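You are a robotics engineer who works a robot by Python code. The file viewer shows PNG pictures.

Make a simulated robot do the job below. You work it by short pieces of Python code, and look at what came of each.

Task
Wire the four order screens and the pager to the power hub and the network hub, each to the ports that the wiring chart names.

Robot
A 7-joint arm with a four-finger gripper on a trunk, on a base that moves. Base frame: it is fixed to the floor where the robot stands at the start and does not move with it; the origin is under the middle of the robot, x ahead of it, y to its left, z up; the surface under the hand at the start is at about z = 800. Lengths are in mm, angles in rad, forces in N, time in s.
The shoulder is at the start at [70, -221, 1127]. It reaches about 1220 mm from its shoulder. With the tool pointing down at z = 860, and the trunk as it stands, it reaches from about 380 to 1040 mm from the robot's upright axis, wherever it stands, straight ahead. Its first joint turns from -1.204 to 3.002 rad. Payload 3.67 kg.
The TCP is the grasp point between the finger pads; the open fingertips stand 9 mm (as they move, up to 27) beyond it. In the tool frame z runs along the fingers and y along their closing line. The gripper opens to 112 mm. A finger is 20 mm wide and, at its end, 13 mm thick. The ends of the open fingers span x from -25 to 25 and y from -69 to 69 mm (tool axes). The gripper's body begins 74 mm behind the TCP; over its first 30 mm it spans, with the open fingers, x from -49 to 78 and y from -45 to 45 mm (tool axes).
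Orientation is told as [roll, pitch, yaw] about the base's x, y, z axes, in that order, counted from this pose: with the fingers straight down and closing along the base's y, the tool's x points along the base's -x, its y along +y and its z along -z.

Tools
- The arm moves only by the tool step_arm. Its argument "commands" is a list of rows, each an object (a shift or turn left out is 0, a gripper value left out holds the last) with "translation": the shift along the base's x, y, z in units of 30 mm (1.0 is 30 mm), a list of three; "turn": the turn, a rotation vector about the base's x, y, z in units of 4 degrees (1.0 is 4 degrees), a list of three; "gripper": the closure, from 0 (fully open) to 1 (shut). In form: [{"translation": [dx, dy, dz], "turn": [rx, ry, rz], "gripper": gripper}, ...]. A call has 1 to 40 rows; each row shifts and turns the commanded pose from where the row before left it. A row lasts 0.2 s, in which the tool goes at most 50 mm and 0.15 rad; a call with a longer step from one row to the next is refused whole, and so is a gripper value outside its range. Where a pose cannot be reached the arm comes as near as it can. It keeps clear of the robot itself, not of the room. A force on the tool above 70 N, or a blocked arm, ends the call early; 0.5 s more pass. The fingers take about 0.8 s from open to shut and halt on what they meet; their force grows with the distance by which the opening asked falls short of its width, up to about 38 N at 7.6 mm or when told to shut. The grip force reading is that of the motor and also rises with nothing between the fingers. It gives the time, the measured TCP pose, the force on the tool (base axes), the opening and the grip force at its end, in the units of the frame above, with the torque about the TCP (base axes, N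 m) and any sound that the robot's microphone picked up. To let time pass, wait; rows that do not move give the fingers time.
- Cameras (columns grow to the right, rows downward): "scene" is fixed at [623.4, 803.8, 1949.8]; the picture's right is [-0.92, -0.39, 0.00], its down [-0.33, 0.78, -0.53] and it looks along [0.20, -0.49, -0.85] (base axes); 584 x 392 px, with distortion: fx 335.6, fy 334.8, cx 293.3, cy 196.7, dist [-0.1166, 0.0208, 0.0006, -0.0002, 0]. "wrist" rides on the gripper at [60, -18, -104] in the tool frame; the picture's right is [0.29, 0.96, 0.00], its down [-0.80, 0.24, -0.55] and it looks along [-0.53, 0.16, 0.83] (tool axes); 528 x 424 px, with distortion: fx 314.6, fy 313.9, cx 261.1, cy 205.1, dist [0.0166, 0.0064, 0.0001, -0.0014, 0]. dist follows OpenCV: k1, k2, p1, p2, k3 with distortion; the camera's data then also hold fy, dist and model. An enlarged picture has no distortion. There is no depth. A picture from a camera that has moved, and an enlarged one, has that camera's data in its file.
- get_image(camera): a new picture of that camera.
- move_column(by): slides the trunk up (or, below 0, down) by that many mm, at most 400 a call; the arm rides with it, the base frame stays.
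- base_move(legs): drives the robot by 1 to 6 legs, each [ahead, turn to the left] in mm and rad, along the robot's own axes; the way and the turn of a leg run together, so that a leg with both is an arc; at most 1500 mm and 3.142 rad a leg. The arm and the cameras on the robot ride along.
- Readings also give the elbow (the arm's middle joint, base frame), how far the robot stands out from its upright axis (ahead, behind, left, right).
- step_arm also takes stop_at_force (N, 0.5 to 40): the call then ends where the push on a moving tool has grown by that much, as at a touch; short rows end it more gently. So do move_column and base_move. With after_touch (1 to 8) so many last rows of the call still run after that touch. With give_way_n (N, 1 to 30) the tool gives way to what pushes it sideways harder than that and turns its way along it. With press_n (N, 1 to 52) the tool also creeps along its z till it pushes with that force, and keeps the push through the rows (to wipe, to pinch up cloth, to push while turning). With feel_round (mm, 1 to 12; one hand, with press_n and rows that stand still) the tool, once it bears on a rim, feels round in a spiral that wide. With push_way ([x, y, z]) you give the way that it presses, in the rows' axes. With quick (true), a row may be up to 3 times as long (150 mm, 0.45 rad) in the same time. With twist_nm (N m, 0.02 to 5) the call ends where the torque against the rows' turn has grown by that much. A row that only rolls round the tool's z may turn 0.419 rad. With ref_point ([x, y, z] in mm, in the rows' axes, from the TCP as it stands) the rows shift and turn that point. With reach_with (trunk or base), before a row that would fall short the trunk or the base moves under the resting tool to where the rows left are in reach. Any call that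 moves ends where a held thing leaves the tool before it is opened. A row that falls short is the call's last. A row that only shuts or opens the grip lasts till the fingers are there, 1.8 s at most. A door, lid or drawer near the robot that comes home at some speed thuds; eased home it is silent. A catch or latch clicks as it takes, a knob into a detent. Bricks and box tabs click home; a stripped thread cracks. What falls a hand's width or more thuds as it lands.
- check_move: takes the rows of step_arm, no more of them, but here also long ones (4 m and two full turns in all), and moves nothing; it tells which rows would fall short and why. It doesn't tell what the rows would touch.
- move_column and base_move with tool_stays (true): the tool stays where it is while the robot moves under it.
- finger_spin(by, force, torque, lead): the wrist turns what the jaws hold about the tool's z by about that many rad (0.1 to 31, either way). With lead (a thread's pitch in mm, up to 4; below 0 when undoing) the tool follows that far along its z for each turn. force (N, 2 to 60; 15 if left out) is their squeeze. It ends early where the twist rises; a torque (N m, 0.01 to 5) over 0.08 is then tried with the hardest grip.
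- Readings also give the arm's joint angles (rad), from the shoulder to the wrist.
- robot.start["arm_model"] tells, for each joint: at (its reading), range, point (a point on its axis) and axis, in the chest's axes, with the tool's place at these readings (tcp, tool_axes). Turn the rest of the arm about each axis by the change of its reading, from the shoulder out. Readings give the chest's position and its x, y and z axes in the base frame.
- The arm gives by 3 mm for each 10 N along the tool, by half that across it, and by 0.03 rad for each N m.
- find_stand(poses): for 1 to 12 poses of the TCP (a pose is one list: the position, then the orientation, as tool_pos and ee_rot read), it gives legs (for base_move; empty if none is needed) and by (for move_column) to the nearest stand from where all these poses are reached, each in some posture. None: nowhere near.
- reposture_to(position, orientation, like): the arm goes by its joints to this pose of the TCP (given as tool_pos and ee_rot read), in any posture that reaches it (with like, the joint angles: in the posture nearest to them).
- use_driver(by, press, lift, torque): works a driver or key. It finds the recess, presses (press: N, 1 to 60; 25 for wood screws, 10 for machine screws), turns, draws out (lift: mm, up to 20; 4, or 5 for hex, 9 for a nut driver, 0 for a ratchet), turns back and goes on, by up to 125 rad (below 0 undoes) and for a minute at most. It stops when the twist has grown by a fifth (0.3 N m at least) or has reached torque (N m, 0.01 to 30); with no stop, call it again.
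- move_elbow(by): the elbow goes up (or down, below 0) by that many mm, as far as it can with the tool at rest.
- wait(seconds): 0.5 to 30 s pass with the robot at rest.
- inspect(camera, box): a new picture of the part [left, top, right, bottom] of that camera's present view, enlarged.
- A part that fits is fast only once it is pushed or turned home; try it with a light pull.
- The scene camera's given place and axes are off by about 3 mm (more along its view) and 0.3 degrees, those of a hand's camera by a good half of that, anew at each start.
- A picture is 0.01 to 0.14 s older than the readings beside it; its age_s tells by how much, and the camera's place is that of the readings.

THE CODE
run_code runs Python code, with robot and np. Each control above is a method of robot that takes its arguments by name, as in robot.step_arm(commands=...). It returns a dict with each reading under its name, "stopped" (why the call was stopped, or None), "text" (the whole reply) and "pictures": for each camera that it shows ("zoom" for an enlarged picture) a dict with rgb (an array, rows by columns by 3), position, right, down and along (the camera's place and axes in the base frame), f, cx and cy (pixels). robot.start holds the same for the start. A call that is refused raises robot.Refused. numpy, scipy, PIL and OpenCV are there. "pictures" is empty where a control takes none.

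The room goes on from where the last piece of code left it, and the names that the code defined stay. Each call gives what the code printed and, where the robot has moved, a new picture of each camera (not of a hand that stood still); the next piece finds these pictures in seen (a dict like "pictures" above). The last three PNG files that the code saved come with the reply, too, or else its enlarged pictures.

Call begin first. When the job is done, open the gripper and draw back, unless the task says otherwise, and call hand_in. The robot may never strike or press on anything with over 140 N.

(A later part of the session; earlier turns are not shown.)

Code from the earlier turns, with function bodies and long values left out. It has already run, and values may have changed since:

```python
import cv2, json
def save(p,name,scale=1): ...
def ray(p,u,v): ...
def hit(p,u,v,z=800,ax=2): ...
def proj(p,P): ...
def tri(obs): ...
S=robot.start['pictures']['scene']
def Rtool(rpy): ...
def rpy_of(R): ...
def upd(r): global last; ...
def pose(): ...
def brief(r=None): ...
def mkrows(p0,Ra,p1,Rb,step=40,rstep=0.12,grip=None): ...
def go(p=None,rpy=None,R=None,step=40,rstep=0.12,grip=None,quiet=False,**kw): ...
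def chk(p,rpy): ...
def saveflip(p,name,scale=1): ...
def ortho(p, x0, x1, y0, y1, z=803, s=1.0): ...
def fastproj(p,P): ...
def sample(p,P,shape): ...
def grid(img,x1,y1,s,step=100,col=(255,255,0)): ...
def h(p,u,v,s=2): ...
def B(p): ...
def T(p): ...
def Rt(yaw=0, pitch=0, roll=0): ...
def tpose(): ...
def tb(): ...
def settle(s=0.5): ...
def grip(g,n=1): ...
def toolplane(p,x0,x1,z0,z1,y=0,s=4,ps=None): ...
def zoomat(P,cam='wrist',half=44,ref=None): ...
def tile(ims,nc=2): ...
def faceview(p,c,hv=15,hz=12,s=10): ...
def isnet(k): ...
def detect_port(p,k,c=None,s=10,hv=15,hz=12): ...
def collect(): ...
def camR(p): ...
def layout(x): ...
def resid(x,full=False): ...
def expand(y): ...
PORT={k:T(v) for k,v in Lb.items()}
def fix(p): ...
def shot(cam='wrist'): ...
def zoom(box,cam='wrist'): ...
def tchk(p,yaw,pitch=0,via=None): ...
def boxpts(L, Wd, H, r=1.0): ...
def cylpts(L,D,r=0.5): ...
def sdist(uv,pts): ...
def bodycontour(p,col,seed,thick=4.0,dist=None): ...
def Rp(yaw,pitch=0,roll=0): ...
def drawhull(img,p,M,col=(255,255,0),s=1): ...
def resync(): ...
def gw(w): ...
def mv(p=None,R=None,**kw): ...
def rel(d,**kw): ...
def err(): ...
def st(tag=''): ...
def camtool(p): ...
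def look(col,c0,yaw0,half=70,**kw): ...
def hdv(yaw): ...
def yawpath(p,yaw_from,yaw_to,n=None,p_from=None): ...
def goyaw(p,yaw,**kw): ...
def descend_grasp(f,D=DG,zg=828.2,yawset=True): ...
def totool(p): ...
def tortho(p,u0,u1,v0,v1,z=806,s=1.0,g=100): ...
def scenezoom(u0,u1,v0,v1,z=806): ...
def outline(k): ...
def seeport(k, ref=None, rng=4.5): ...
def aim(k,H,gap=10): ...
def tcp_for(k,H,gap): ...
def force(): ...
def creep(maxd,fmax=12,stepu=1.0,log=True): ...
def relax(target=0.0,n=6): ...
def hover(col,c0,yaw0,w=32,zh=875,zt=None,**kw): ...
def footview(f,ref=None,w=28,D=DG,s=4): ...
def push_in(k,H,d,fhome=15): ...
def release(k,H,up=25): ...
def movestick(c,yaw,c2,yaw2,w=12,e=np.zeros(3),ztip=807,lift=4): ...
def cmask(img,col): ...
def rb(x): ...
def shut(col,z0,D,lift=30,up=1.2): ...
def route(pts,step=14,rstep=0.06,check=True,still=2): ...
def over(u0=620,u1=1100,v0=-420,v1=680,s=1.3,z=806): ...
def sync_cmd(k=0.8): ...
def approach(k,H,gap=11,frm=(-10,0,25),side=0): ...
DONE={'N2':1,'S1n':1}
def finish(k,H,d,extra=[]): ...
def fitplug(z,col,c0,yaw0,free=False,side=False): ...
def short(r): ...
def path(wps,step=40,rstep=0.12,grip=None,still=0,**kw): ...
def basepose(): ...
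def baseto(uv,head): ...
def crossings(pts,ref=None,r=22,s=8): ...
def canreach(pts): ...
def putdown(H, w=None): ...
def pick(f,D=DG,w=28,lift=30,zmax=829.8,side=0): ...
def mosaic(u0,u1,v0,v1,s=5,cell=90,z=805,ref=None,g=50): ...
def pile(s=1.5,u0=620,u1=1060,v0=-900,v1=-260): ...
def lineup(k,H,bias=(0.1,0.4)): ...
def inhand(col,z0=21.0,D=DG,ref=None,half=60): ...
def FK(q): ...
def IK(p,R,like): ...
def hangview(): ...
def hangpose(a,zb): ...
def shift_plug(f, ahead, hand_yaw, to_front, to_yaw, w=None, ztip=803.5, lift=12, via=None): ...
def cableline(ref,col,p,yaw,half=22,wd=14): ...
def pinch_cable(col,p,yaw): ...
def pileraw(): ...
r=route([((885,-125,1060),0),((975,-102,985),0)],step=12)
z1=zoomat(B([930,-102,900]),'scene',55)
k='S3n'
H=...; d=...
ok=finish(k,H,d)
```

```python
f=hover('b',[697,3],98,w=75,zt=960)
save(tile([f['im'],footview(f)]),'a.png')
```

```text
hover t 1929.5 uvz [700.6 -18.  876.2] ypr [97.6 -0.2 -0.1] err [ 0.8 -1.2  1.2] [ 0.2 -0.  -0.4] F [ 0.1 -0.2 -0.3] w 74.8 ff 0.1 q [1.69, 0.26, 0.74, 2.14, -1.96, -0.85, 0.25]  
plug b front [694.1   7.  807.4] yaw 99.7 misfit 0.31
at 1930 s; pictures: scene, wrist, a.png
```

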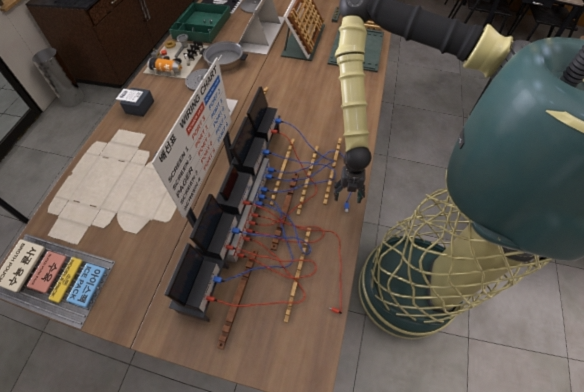

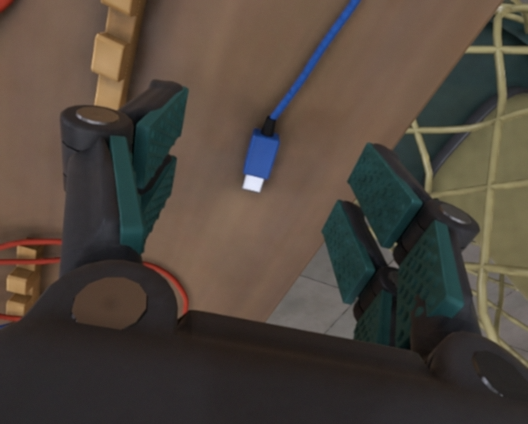

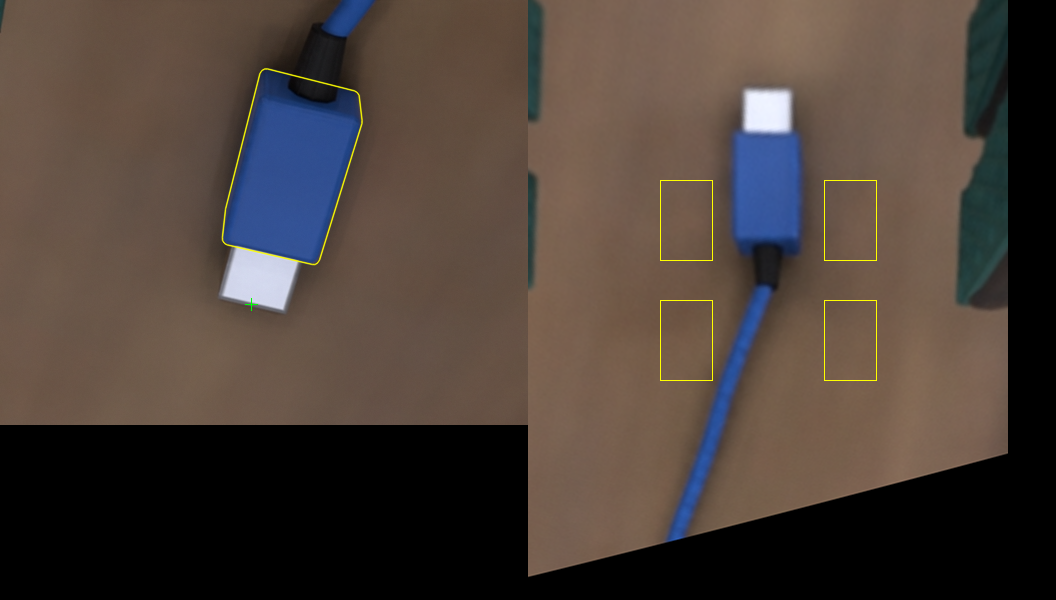

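```python
H=pick(f,D=33,w=32,lift=25)
if H:
    r=route([((700,-90,930),95),((725,-180,1030),80),((780,-225,1125),50),((830,-180,1160),20),((880,-60,1105),0),((930,35,1040),0),((975,78,985),0)],step=12,rstep=0.08)
    z1=zoomat(B([900,-60,860]),'scene',75)
    save(tile([H['im'],z1['rgb']]),'a.png')
```

```text
plug b front [693.8   9.2 807.4] yaw 100.2 misfit 0.75 
fine [ 1.1 -1.4  0. ]
touch at 829.0 829.4 True F [-0.3  1.2  0.4]
shut t 1937.2 uvz [702.3 -25.  829.2] ypr [100.1  -0.3  -0.1] err [-0.3  0.  -1.4] [ 0.1  0.  -0. ] F [ 0.1 -0.  -0.1] w 16.0 ff 38.0 q [1.61, 0.25, 0.7, 2.08, -2.04, -0.82, 0.22]  
in hand [-36.1  -0.7  22.   -0.2  -0.    0.1] tip [-49.1  -0.8  22. ] cost 0.8 84
route t 1953.2 uvz [975.8  78.5 981.3] ypr [-0.3  0.1 -0.1] err [ 0.8  0.5 -3.7] [-0.1  0.1 -0.3] F [ 0.3  0.3 -0.8] w 16.0 ff 38.3 q [1.82, 0.08, 0.83, 1.53, -1.22, -0.89, 1.2]
at 1953 s; pictures: scene, wrist, a.png
```

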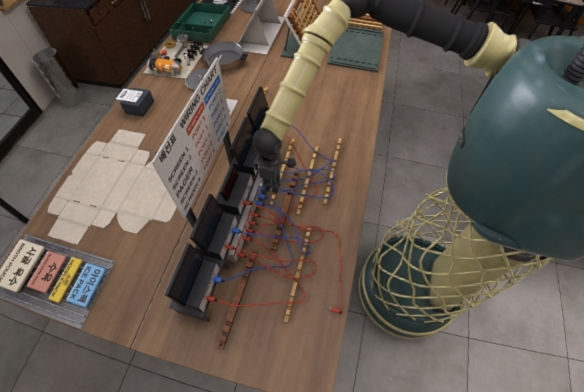

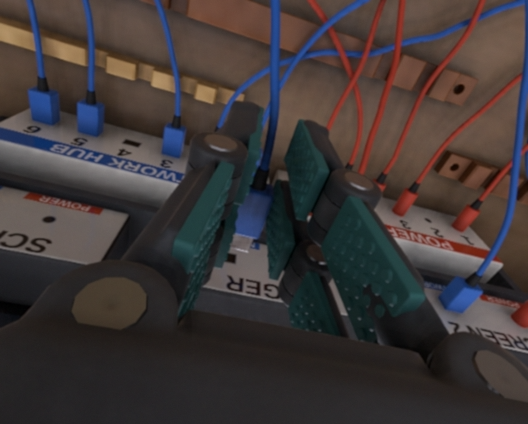

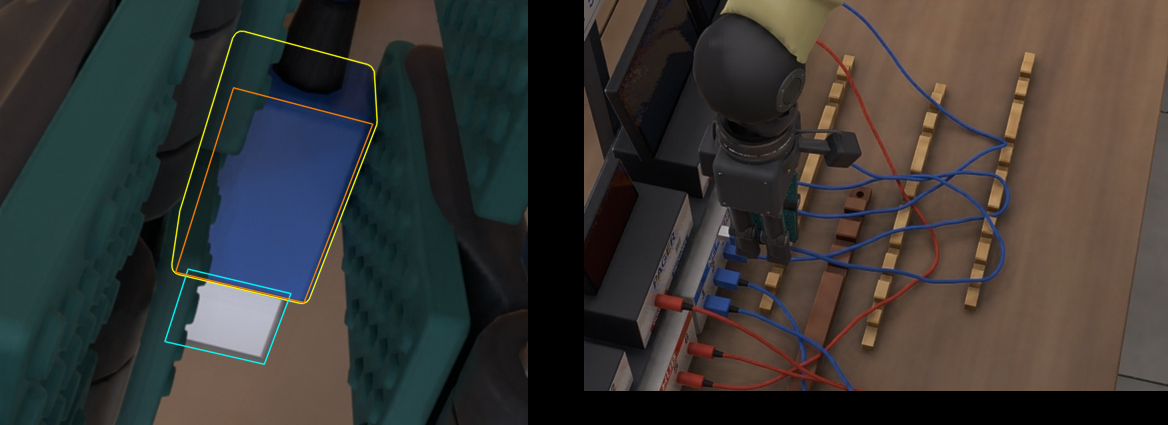

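```python
k='PGn'
if approach(k,H):
    d,H,ims=lineup(k,H)
    print(d)
    if d is not None and max(abs(d[1]),abs(d[2]))<1.0:
        ok=finish(k,H,d,extra=ims); print(ok)
        if ok: rel([-40,0,70]); st()
    else: save(tile(ims),'a.png',1.0)
```

```text
before PGn t 1956.1 uvz [1005.8   77.3  943.2] ypr [-0.3  0.1 -0.1] err [-1.8 -1.5 -0.1] [-0.1  0.1 -0.3] F [ 0.3  0.2 -0. ] w 16.0 ff 38.0 q [1.74, 0.06, 0.82, 1.41, -1.21, -0.89, 1.13]  
in hand [-36.3  -0.5  22.    0.2  -0.    0.1] tip [-49.3  -0.4  22. ] cost 2.4 85
PGn seen off [ 0.  -0.4 -0.9] q 0.69 port-tip [12.35  1.79  1.41] tool [1006.2   76.5  942. ] [1005.8   77.3  943.2]
PGn seen off [ 0.  -0.3 -0.8] q 0.57 port-tip [ 7.65 -0.93 -0.29] tool [1010.6   79.5  943.7] [1011.1   79.3  944.4]
PGn seen off [ 0.  -1.3 -0.4] q 0.63 port-tip [7.54 0.35 0.05] tool [1011.2   77.2  943.6] [1010.1   77.3  943.4]
[7.54 0.35 0.05]
-1.5:(0.0 -0.1 -0.1) -0.5:(0.1 0.1 0.0) 0.5:(0.3 -0.4 -0.2) 1.4:(-0.2 -0.0 -0.1) 2.4:(-0.3 0.3 -0.2) 3.2:(-1.1 -0.3 -1.2) 3.9:(-2.2 -0.2 -0.1) 4.7:(-2.7 -0.2 -1.2) 5.5:(-3.4 -0.4 0.4) 6.7:(-2.6 -1.1 0.8) 7.6:(-3.0 1.3 0.4) 8.1:(-4.5 1.0 0.9) 8.6:(-6.4 -0.0 1.1) 9.2:(-7.7 -0.5 1.2) 9.7:(-9.4 -1.3 -0.6) 10.3:(-10.7 -0.1 -0.2) 11.6:(-9.5 0.1 0.3) 13.2:(-7.8 0.1 -1.2) snap 14.1:(-7.9 -0.8 0.7) 14.5:(-9.8 -1.2 0.5) 14.7:(-12.5 -1.4 1.0) 15.0:(-15.1 -1.1 1.0)
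PGn home side shift [-0.3  0.1]
light pull [2.2 2.  0.4] drew 1.1 
off t 1996.1 uvz [1005.5   78.8  994. ] ypr [0.2 0.1 0.2] err [-0.2 -1.9 -0.5] [0.2 0.1 0.2] F [-0.2  0.   0. ] w 24.0 ff 0.1 q [1.82, 0.08, 0.84, 1.46, -1.17, -0.92, 1.12]  
True
 t 1997.2 uvz [ 964.5   78.3 1064.8] ypr [0.1 0.1 0.2] err [-1.2 -2.5  0.3] [0.2 0.1 0.1] F [0.4 0.  0.5] w 24.0 ff 0.1 q [1.93, 0.12, 0.87, 1.61, -1.16, -0.95, 1.19]
at 1997 s; pictures: scene, wrist, a.png
```

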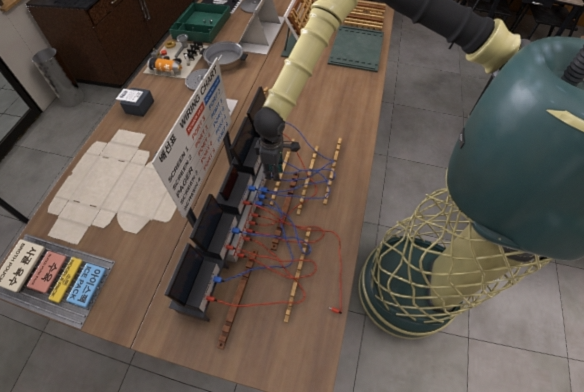

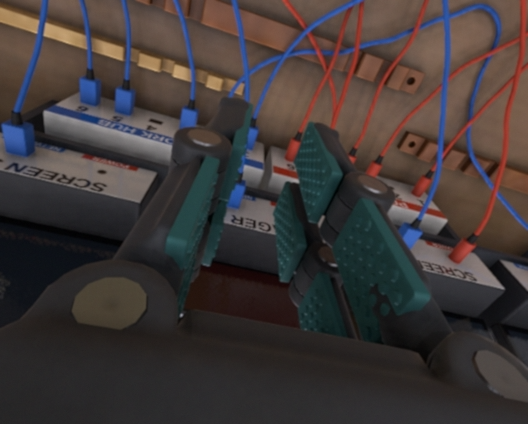

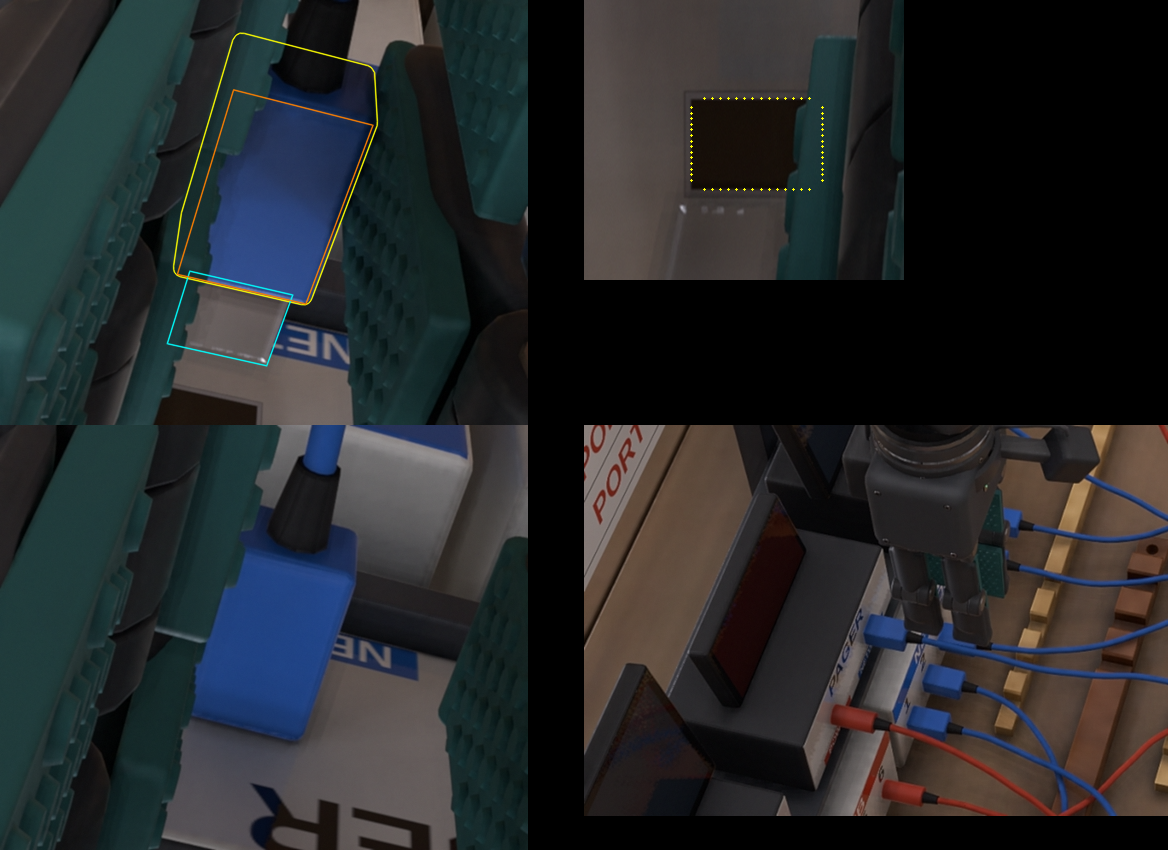

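```python
route([((830,200,1080),0),((700,400,1000),0)],step=35)
f=hover('r',[668,415],0,w=75,zt=980)
save(tile([f['im'],footview(f,D=36,w=24)]),'a.png')
save(over(),'b.png')
```

```text
route t 2000.6 uvz [ 699.7  399.  1000.2] ypr [ 0.2 -0.2 -0. ] err [-0.3 -1.   0.2] [ 0.  -0.2  0.2] F [0.3 0.7 0.1] w 24.0 ff 0.1 q [1.68, -0.36, 1.16, 1.55, -1.45, -1.13, 1.83]  
hover t 2003.4 uvz [648.2 412.3 875.1] ypr [ 0.2  0.1 -0.1] err [ 0.2 -2.7  0.1] [-0.1  0.1  0.2] F [0.3 0.2 0.1] w 74.7 ff 0.1 q [1.34, -0.37, 1.15, 1.47, -1.77, -1.22, 1.89]  
plug r front [677.9 408.1 807.9] yaw -10.2 misfit 0.11
at 2003 s; pictures: scene, wrist, a.png, b.png
```

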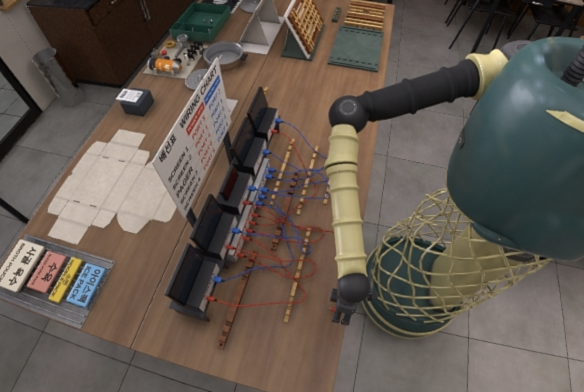

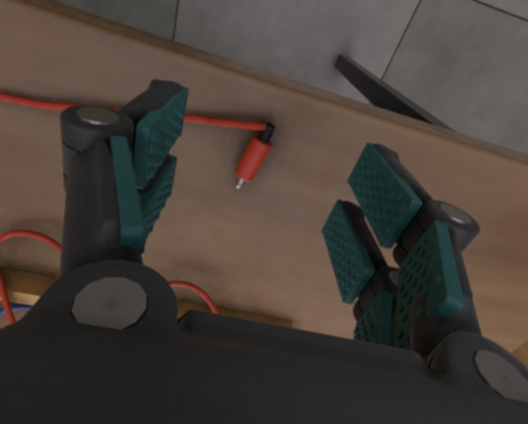

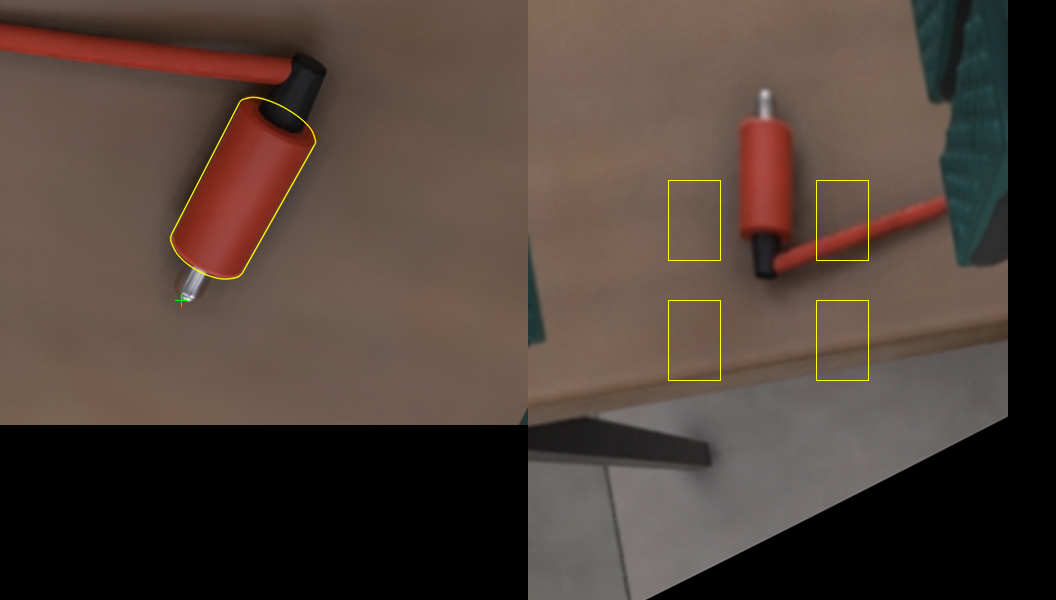

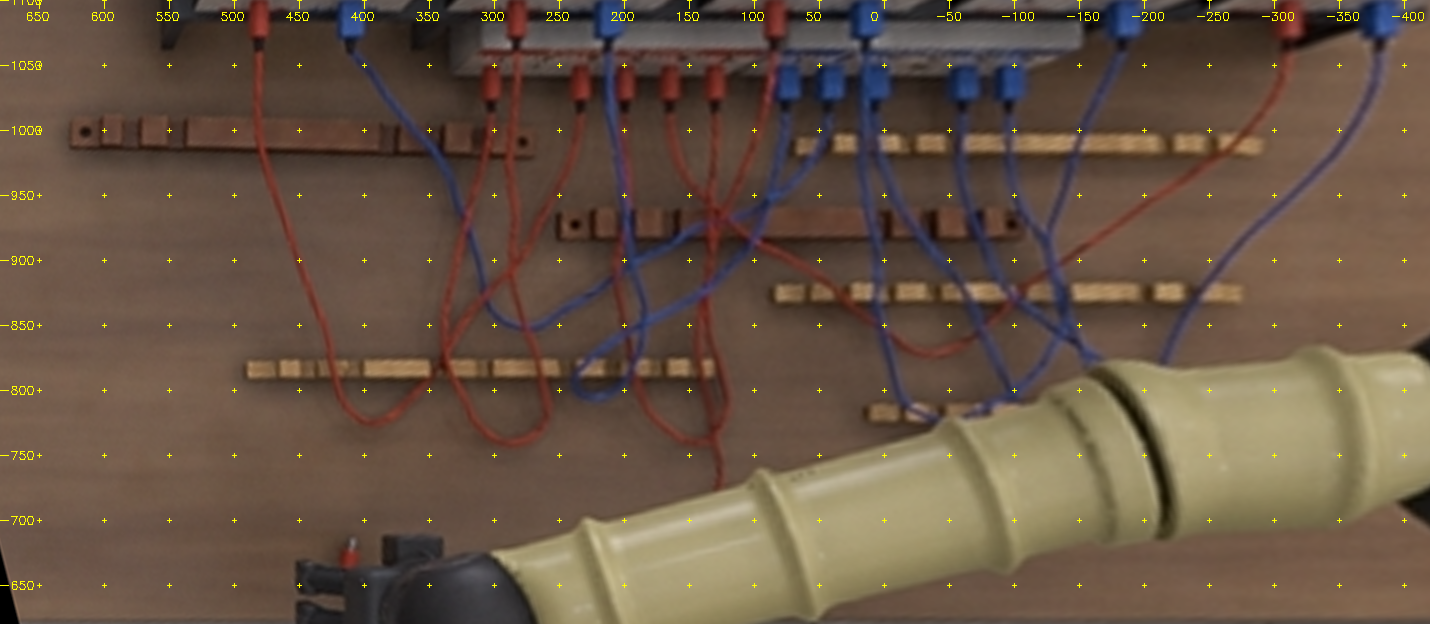

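```python
ok=shift_plug(f,6,f['yaw'],(694,452),85)
print(ok)
f=hover('r',[693,440],85,w=75,zt=880)
save(tile([f['im'],footview(f,D=33,w=26)]),'a.png')
```

```text
down t 2007.9 uvz [682.8 409.2 829.2] ypr [-10.2   0.1  -0.2] err [-1.   2.2 -1.3] [-0.2  0.2 -0. ] F [ 0.7 -0.1 -0.3] w 23.2 ff 0.1 q [1.27, -0.36, 1.12, 1.37, -1.79, -1.2, 1.98]  
pinch t 2008.9 uvz [683.  409.1 829.1] ypr [-10.2   0.1  -0.2] err [-0.8  2.  -1.4] [-0.2  0.2  0. ] F [-0.2 -0.1  0.2] w 13.3 ff 22.6 q [1.27, -0.36, 1.12, 1.37, -1.79, -1.19, 1.98]  
route t 2014.7 uvz [692.1 460.3 841.1] ypr [85.5  0.   0.1] err [-2.4  2.3 -1.4] [0.  0.1 0.5] F [ 0.   0.  -0.2] w 13.3 ff 21.9 q [1.15, -0.41, 1.26, 1.22, -1.89, -1.33, 0.21]  
True
hover t 2021.7 uvz [689.1 418.9 875. ] ypr [84.8 -0.3 -0.1] err [-2.2 -1.2  0. ] [ 0.3 -0.1 -0.2] F [-0.1  0.   0.1] w 74.8 ff 0.0 q [1.19, -0.32, 1.3, 1.4, -1.91, -1.37, 0.28]  
plug r front [698.6 453.2 807.9] yaw 86.9 misfit 0.1
at 2022 s; pictures: scene, wrist, a.png
```

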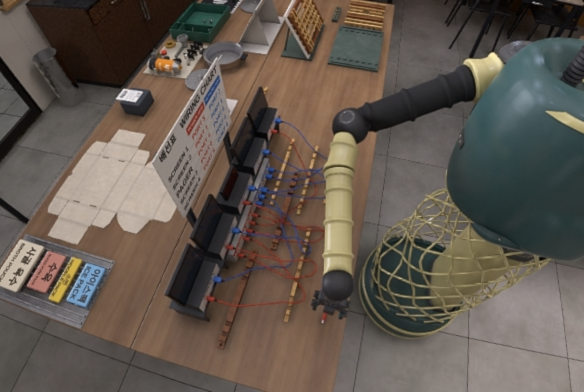

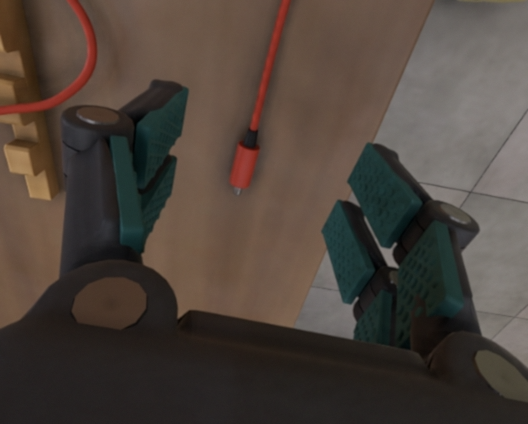

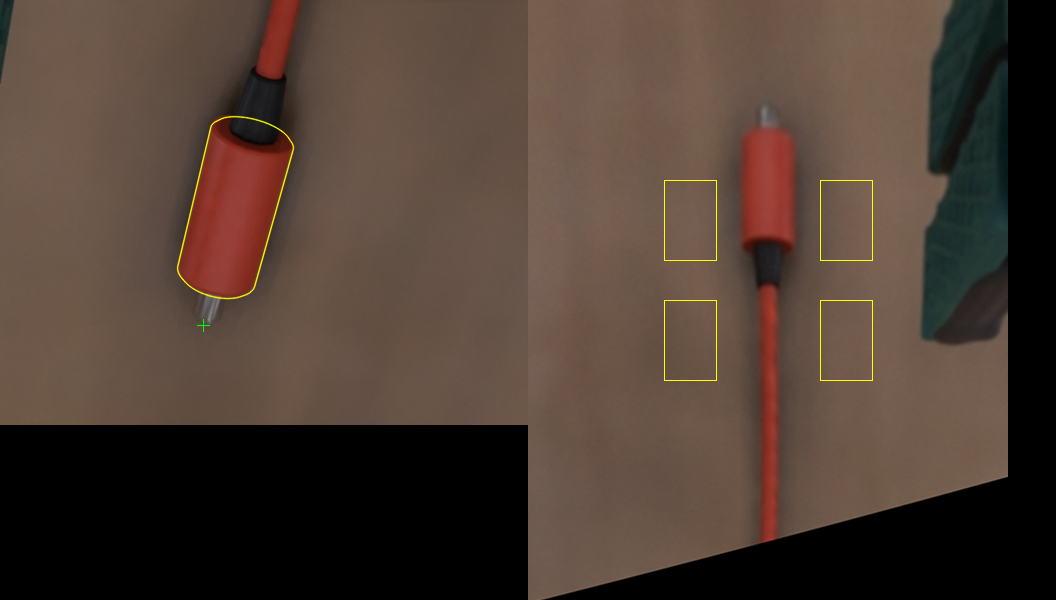

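```python
H=pick(f,D=33,w=26,lift=25)
if H:
    r=route([((702,300,950),80),((715,190,1055),55),((745,110,1095),20),((815,30,1085),0),((890,-20,1040),0),((975,-38,985),0)],step=12,rstep=0.08)
    z1=zoomat(B([860,50,840]),'scene',75)
    save(tile([H['im'],z1['rgb']]),'a.png')
```

```text
plug r front [697.3 453.7 807.9] yaw 87.0 misfit 0.11 
fine [-1.1 -1.   0. ]
touch at 827.6 826.5 True F [0.1 0.4 0.4]
shut t 2029.3 uvz [695.7 423.2 829.4] ypr [86.6 -0.2  0.1] err [-1.4  1.4  1.7] [0. 0. 0.] F [ 0.1  0.1 -0.2] w 12.9 ff 37.9 q [1.15, -0.34, 1.26, 1.31, -1.92, -1.32, 0.21]  
in hand [-32.3  -0.7  20.5   1.2  -0.1  -0. ] tip [-41.8  -0.5  20.5] cost 18.2 192
route t 2044.2 uvz [974.6 -37.6 987.1] ypr [ 0.3 -0.1 -0.2] err [-0.4  0.4  2.1] [-0.2 -0.1  0.3] F [-0.1 -0.2 -0.4] w 12.9 ff 37.3 q [1.33, 0.49, 1.55, 1.66, -1.8, -1.46, 1.15]
at 2044 s; pictures: scene, wrist, a.png
```

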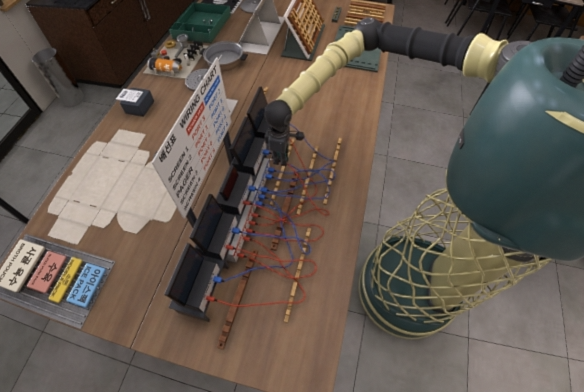

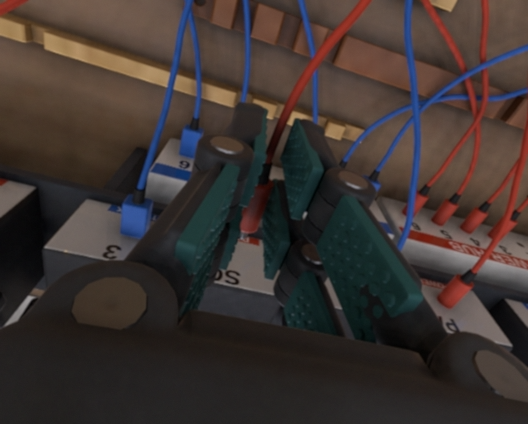

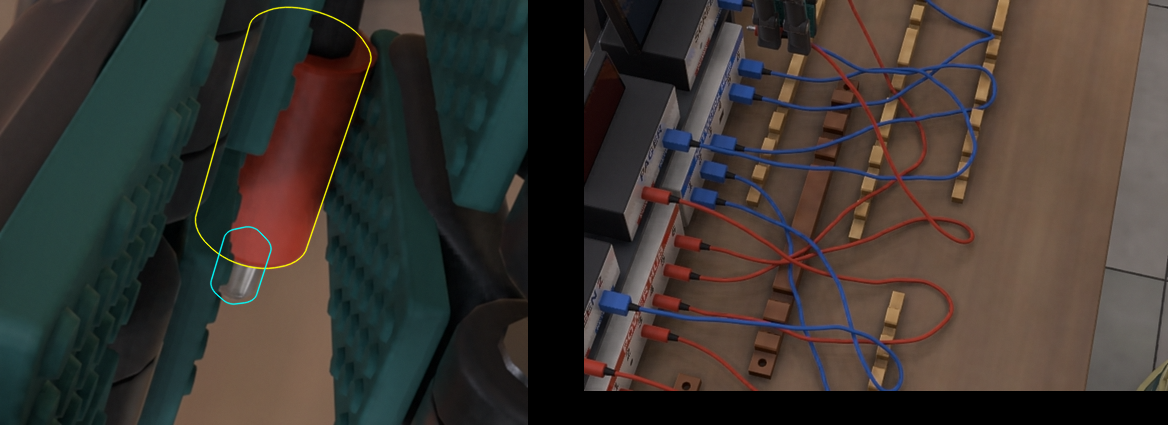

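```python
k='S3p'
if approach(k,H,side=-2):
    d,H,ims=lineup(k,H)
    print(d); save(tile(ims),'a.png',1.0)
```

```text
before S3p t 2047.7 uvz [1014.3  -38.7  942. ] ypr [ 0.3 -0.1 -0.2] err [-0.6  0.8  0.2] [-0.2 -0.1  0.3] F [-0.   0.3 -0.2] w 12.9 ff 37.7 q [1.3, 0.44, 1.53, 1.51, -1.82, -1.4, 1.06]  
in hand [-32.4  -0.6  20.5   1.3  -0.1  -0. ] tip [-41.9  -0.4  20.5] cost 23.0 196
S3p seen off [ 0.  -0.2  0.1] q 0.61 port-tip [11.44  0.97  0.59] tool [1014.4  -38.8  941.7] [1014.3  -38.7  942. ]
S3p seen off [ 0.  -1.2 -0.5] q 0.5 port-tip [ 7.48 -0.1   0.28] tool [1018.4  -38.6  941.7] [1018.1  -37.4  943.2]
[ 7.48 -0.1   0.28]
at 2049 s; pictures: scene, wrist, a.png
```

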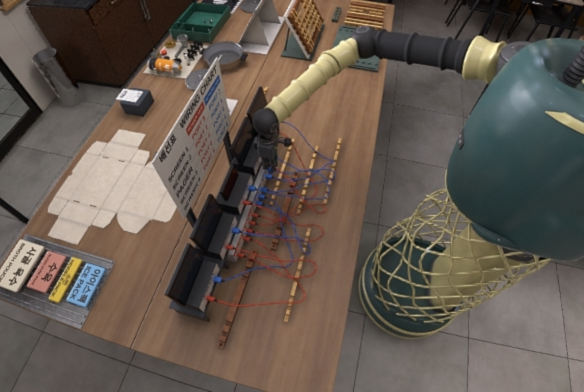

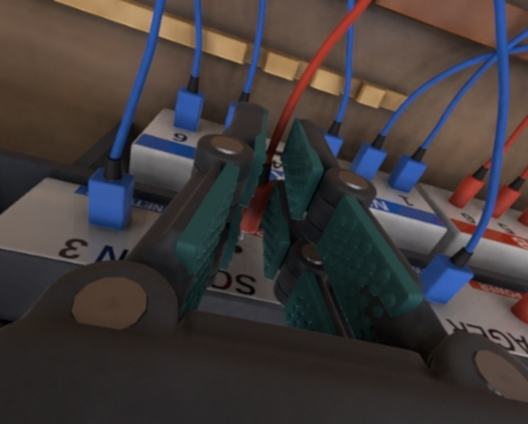

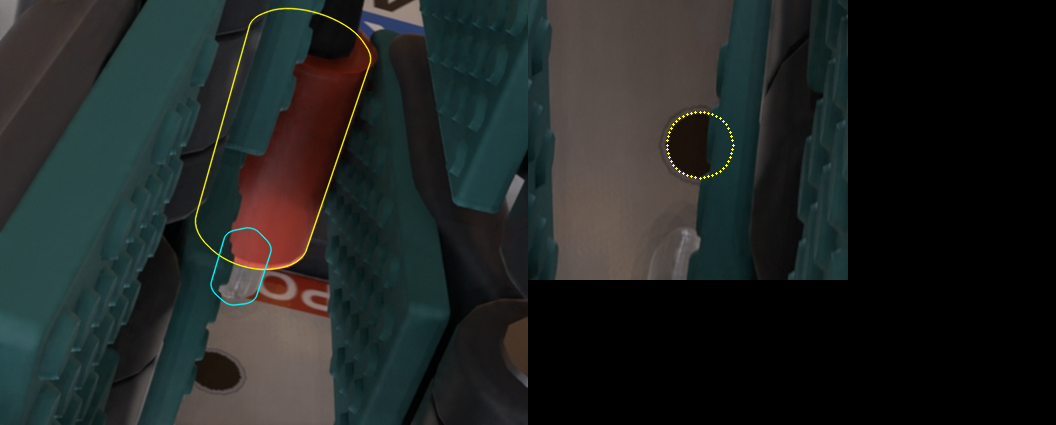

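```python
ok=finish(k,H,d)
print(ok)
if ok: rel([-40,0,70]); st()
print(len(DONE))
```

```text
-1.5:(0.1 -0.0 0.1) -0.5:(-0.1 0.2 0.1) 0.5:(0.0 -0.1 -0.3) 1.4:(-0.4 1.5 -1.2) 2.1:(-1.3 2.7 -0.1) 2.9:(-2.1 2.7 -1.4) 3.6:(-3.0 0.0 0.4) 4.5:(-3.2 -0.0 0.3) 5.2:(-4.2 -0.1 0.6) 5.7:(-6.1 1.4 0.5) 6.6:(-6.2 1.0 0.3) 7.1:(-8.1 -0.3 0.6) 7.6:(-9.5 0.2 0.8) 9.0:(-8.2 -0.0 0.7) 10.0:(-8.3 1.1 0.5) snap 11.0:(-8.2 1.5 0.5) 11.5:(-10.0 -0.3 0.5) 11.4:(-13.7 -0.0 1.1)
S3p home side shift [ 1.4 -0.4]
light pull [2.8 0.5 0.4] drew 1.0 
off t 2077.7 uvz [1009.   -36.5  992.1] ypr [ 0.3  0.1 -0.1] err [-0.8  0.1  0.1] [-0.1  0.1  0.3] F [-0.5  0.   0.3] w 21.4 ff 0.0 q [1.34, 0.46, 1.56, 1.56, -1.78, -1.46, 1.08]  
True
 t 2078.9 uvz [ 970.6  -37.4 1061.8] ypr [ 0.2  0.1 -0.2] err [ 0.7 -0.8 -0.2] [-0.2  0.1  0.2] F [-0.3 -0.4  0.4] w 21.4 ff 0.0 q [1.4, 0.5, 1.6, 1.71, -1.73, -1.54, 1.17]  
20
at 2079 s; pictures: scene, wrist, a.png
```

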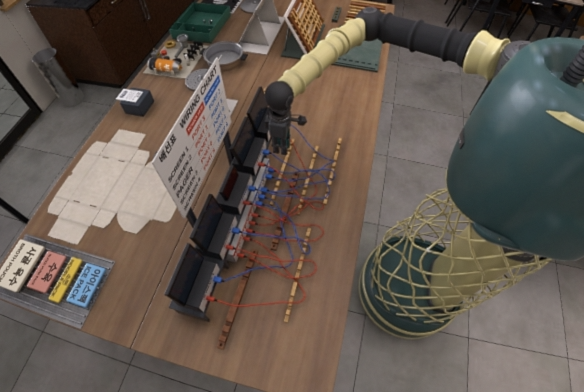

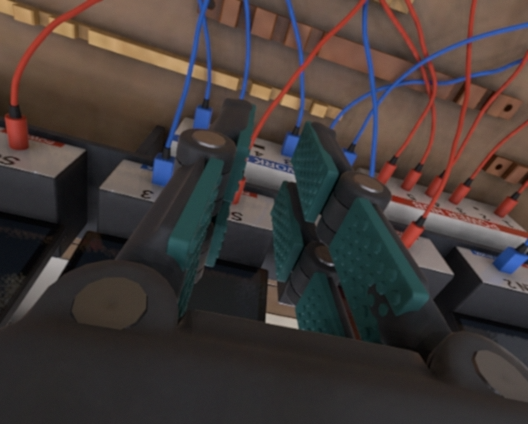

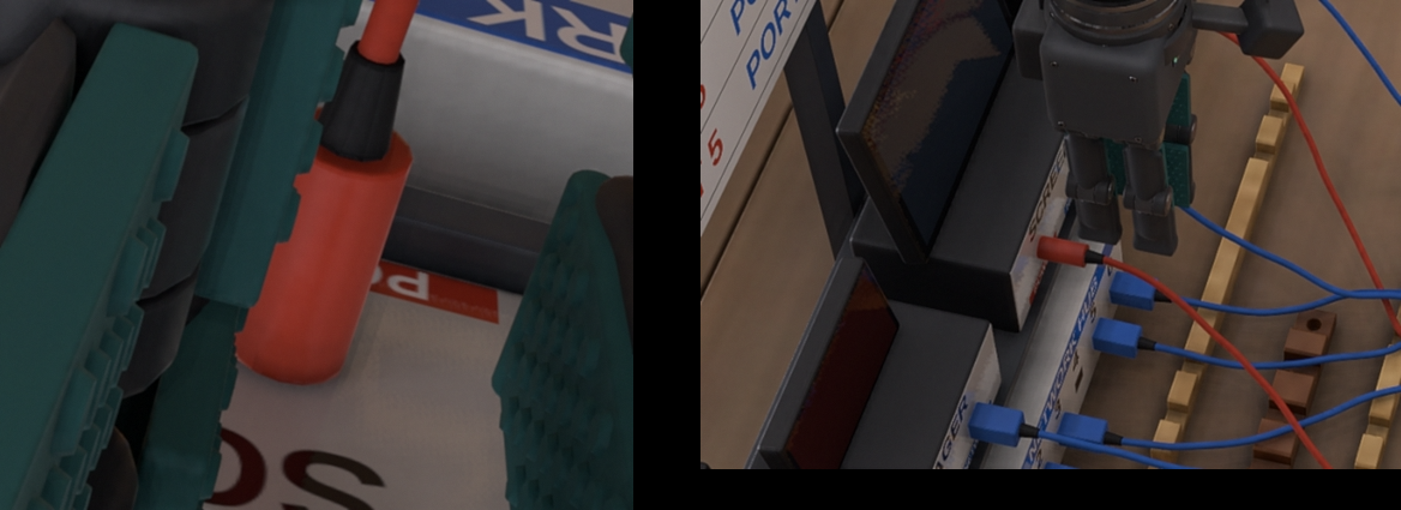

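```python
route([((930,-38,1080),0)],step=25); grip(0.0)
views={}
for name,vv,keys in [('a',-250,['S4n','S4p']),('b',-70,['S3n','S3p','N6','N5']),('c',70,['PGn','PGp','N3','N2','N1']),('d',190,['P6','P5','P4','P3']),('e',295,['S2n','S2p','P1']),('f',470,['S1n','S1p'])]:
    r=route([((975,vv,1045),0)],step=30,still=3)
    if r is None: continue
    ref=shot()
    for k_ in keys:
        z=zoomat(B(PORT[k_]-[12,0,0]),ref=ref,half=44)
        im=np.ascontiguousarray(cv2.resize(z['rgb'],(330,265)))
        cv2.putText(im,k_,(5,22),cv2.FONT_HERSHEY_SIMPLEX,0.8,(255,255,0),2); views[k_]=im
ks=list(views)
rows=[np.hstack([views[k_] for k_ in ks[i:i+5]]) for i in range(0,20,5)] if len(ks)==20 else None
save(np.vstack(rows[:2]),'a.png'); save(np.vstack(rows[2:]),'b.png')
```

```text
route t 2079.8 uvz [ 931.3  -37.7 1079.8] ypr [ 0.2  0.1 -0.2] err [ 1.3  0.3 -0.2] [-0.2  0.1  0.2] F [-0.3 -0.2  0.5] w 21.4 ff 0.1 q [1.42, 0.54, 1.59, 1.83, -1.71, -1.55, 1.25]  
route t 2083.1 uvz [ 972.7 -251.9 1046.4] ypr [ 0.2  0.1 -0. ] err [-2.3 -1.9  1.4] [-0.   0.1  0.2] F [ 0.1 -0.6 -0. ] w 112.1 ff 0.1 q [1.38, 0.84, 1.59, 1.77, -1.72, -1.48, 0.9]  
route t 2085.4 uvz [ 976.2  -70.2 1046. ] ypr [ 0.3  0.1 -0.1] err [ 1.2 -0.2  1. ] [-0.1  0.1  0.3] F [-0.  0.  0.] w 112.1 ff 0.1 q [1.38, 0.55, 1.59, 1.71, -1.74, -1.51, 1.13]  
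route t 2087.3 uvz [ 975.9   70.3 1046.4] ypr [ 0.3  0.1 -0.1] err [0.9 0.3 1.4] [-0.1  0.1  0.3] F [ 0.   0.6 -0.1] w 112.1 ff 0.0 q [1.38, 0.31, 1.58, 1.58, -1.75, -1.53, 1.24]  
route t 2089.1 uvz [ 976.8  188.4 1045.8] ypr [ 0.3  0.1 -0.1] err [ 1.8 -1.6  0.8] [-0.1  0.1  0.3] F [ 0.4  0.3 -0.3] w 112.1 ff 0.0 q [1.39, 0.1, 1.58, 1.41, -1.74, -1.53, 1.28]  
route t 2090.8 uvz [ 976.3  293.5 1046.2] ypr [ 0.3  0.1 -0.1] err [ 1.3 -1.5  1.2] [-0.1  0.1  0.3] F [ 0.1  0.4 -0.3] w 112.1 ff 0.1 q [1.38, -0.11, 1.58, 1.19, -1.76, -1.53, 1.26]  
would fall short: row 2 (row 2: joint 2 at its end (1 is at the shoulder); short by 49.0 mm and 0.0 rad; no clear posture reaches the last pose from here; it does with the base 200.0 mm ahead and 0.0 to the left; it does with the tool turned by [0.209, -0.157, 0.0] rad about the base axes; with reach_with the robot looks for a place from which the rows are in reach)
Traceback (most recent call last):
  File "code144", line 13, in <module>
    save(np.vstack(rows[:2]),'a.png'); save(np.vstack(rows[2:]),'b.png')
                   ~~~~^^^^
TypeError: 'NoneType' object is not subscriptable
at 2091 s; pictures: scene, wrist, 2358_zoom.png, 2359_zoom.png, 2360_zoom.png
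```

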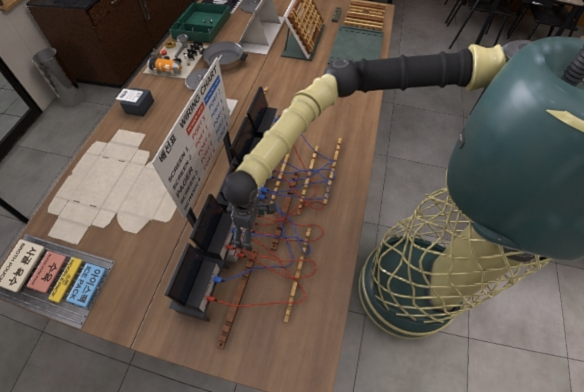

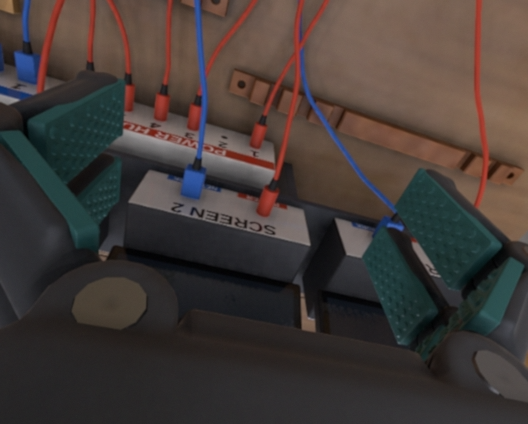

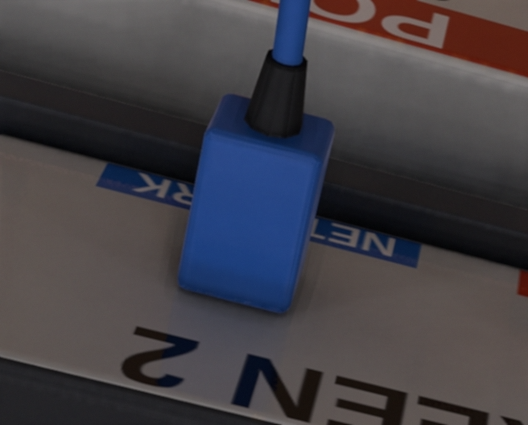

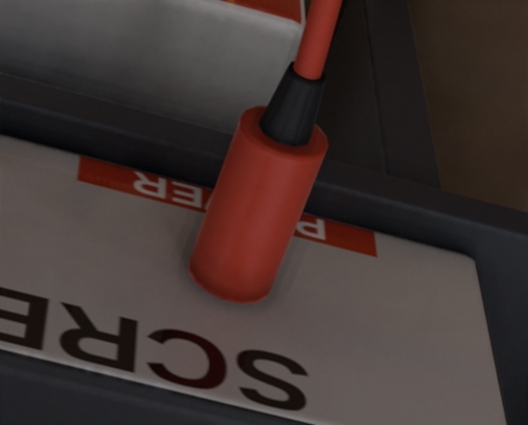

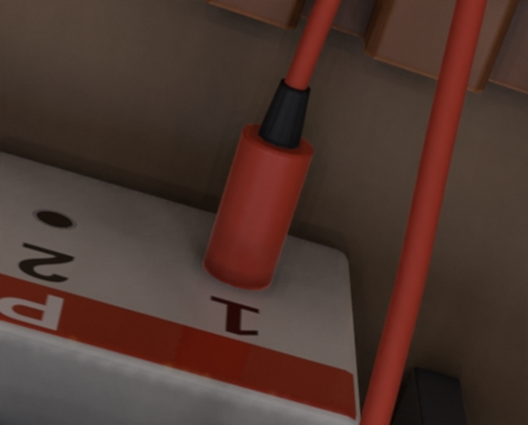

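```python
for k_ in ['S1n','S1p']:
    z=zoomat(B(PORT[k_]-[12,0,0]),'scene',half=26)
    im=np.ascontiguousarray(cv2.resize(z['rgb'][:,48:-48],(330,265)))
    cv2.putText(im,k_,(5,22),cv2.FONT_HERSHEY_SIMPLEX,0.8,(255,255,0),2); views[k_]=im
ks=list(views); print(ks)
rows=[np.hstack([views[k_] for k_ in ks[i:i+5]]) for i in range(0,20,5)]
save(np.vstack(rows[:2]),'a.png'); save(np.vstack(rows[2:]),'b.png')
```

```text
['S4n', 'S4p', 'S3n', 'S3p', 'N6', 'N5', 'PGn', 'PGp', 'N3', 'N2', 'N1', 'P6', 'P5', 'P4', 'P3', 'S2n', 'S2p', 'P1', 'S1n', 'S1p']
at 2091 s; pictures: a.png, b.png
```

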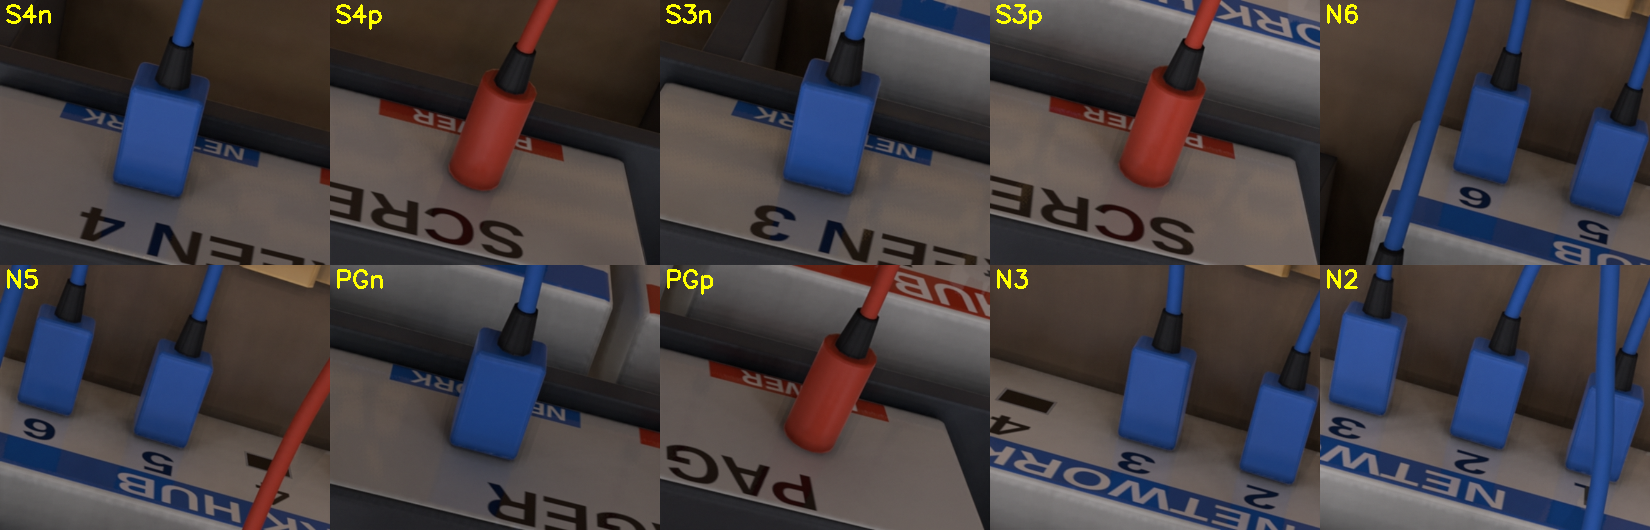

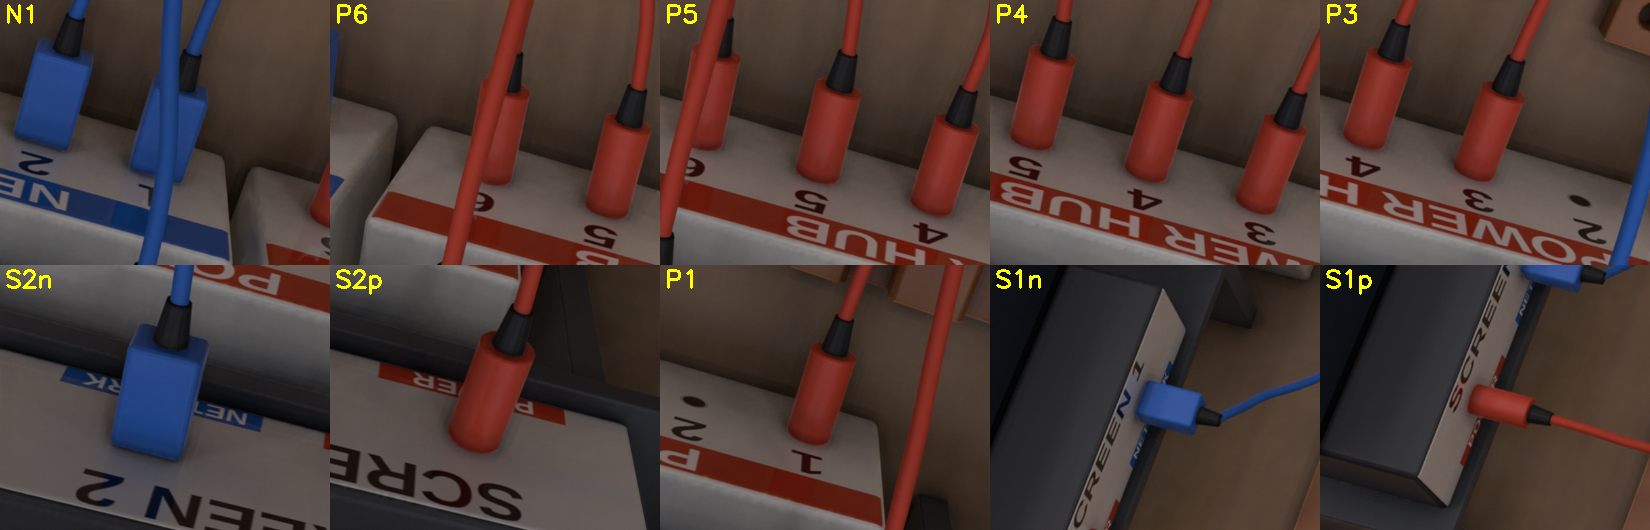

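```python
route([((850,200,1130),0),((720,-250,1200),0),((690,-480,1200),0)],step=35)
settle(1.0)
p=robot.get_image(camera='scene')['pictures']['scene']
a=tortho(S,620,1100,-420,680,806,1.0,50); b=tortho(p,620,1100,-420,680,806,1.0,50)
save(np.vstack([a,b]),'a.png')
z1=zoom([150,60,290,200],'scene')['rgb']
z2=zoom([195,185,345,310],'scene')['rgb']; z3=zoom([225,105,375,230],'scene')['rgb']
save(z1,'b.png',1.4); save(np.vstack([z3,z2]),'c.png',1.6)
```

```text
route t 2097.8 uvz [ 689.9 -481.1 1199.1] ypr [0.3 0.1 0. ] err [-0.1 -1.1 -0.9] [-0.   0.1  0.3] F [-0.1 -0.3 -0.1] w 112.1 ff 0.0 q [1.46, 1.61, 1.76, 2.32, -1.52, -1.63, 0.67]
at 2099 s; pictures: scene, wrist, a.png, b.png, c.png
```

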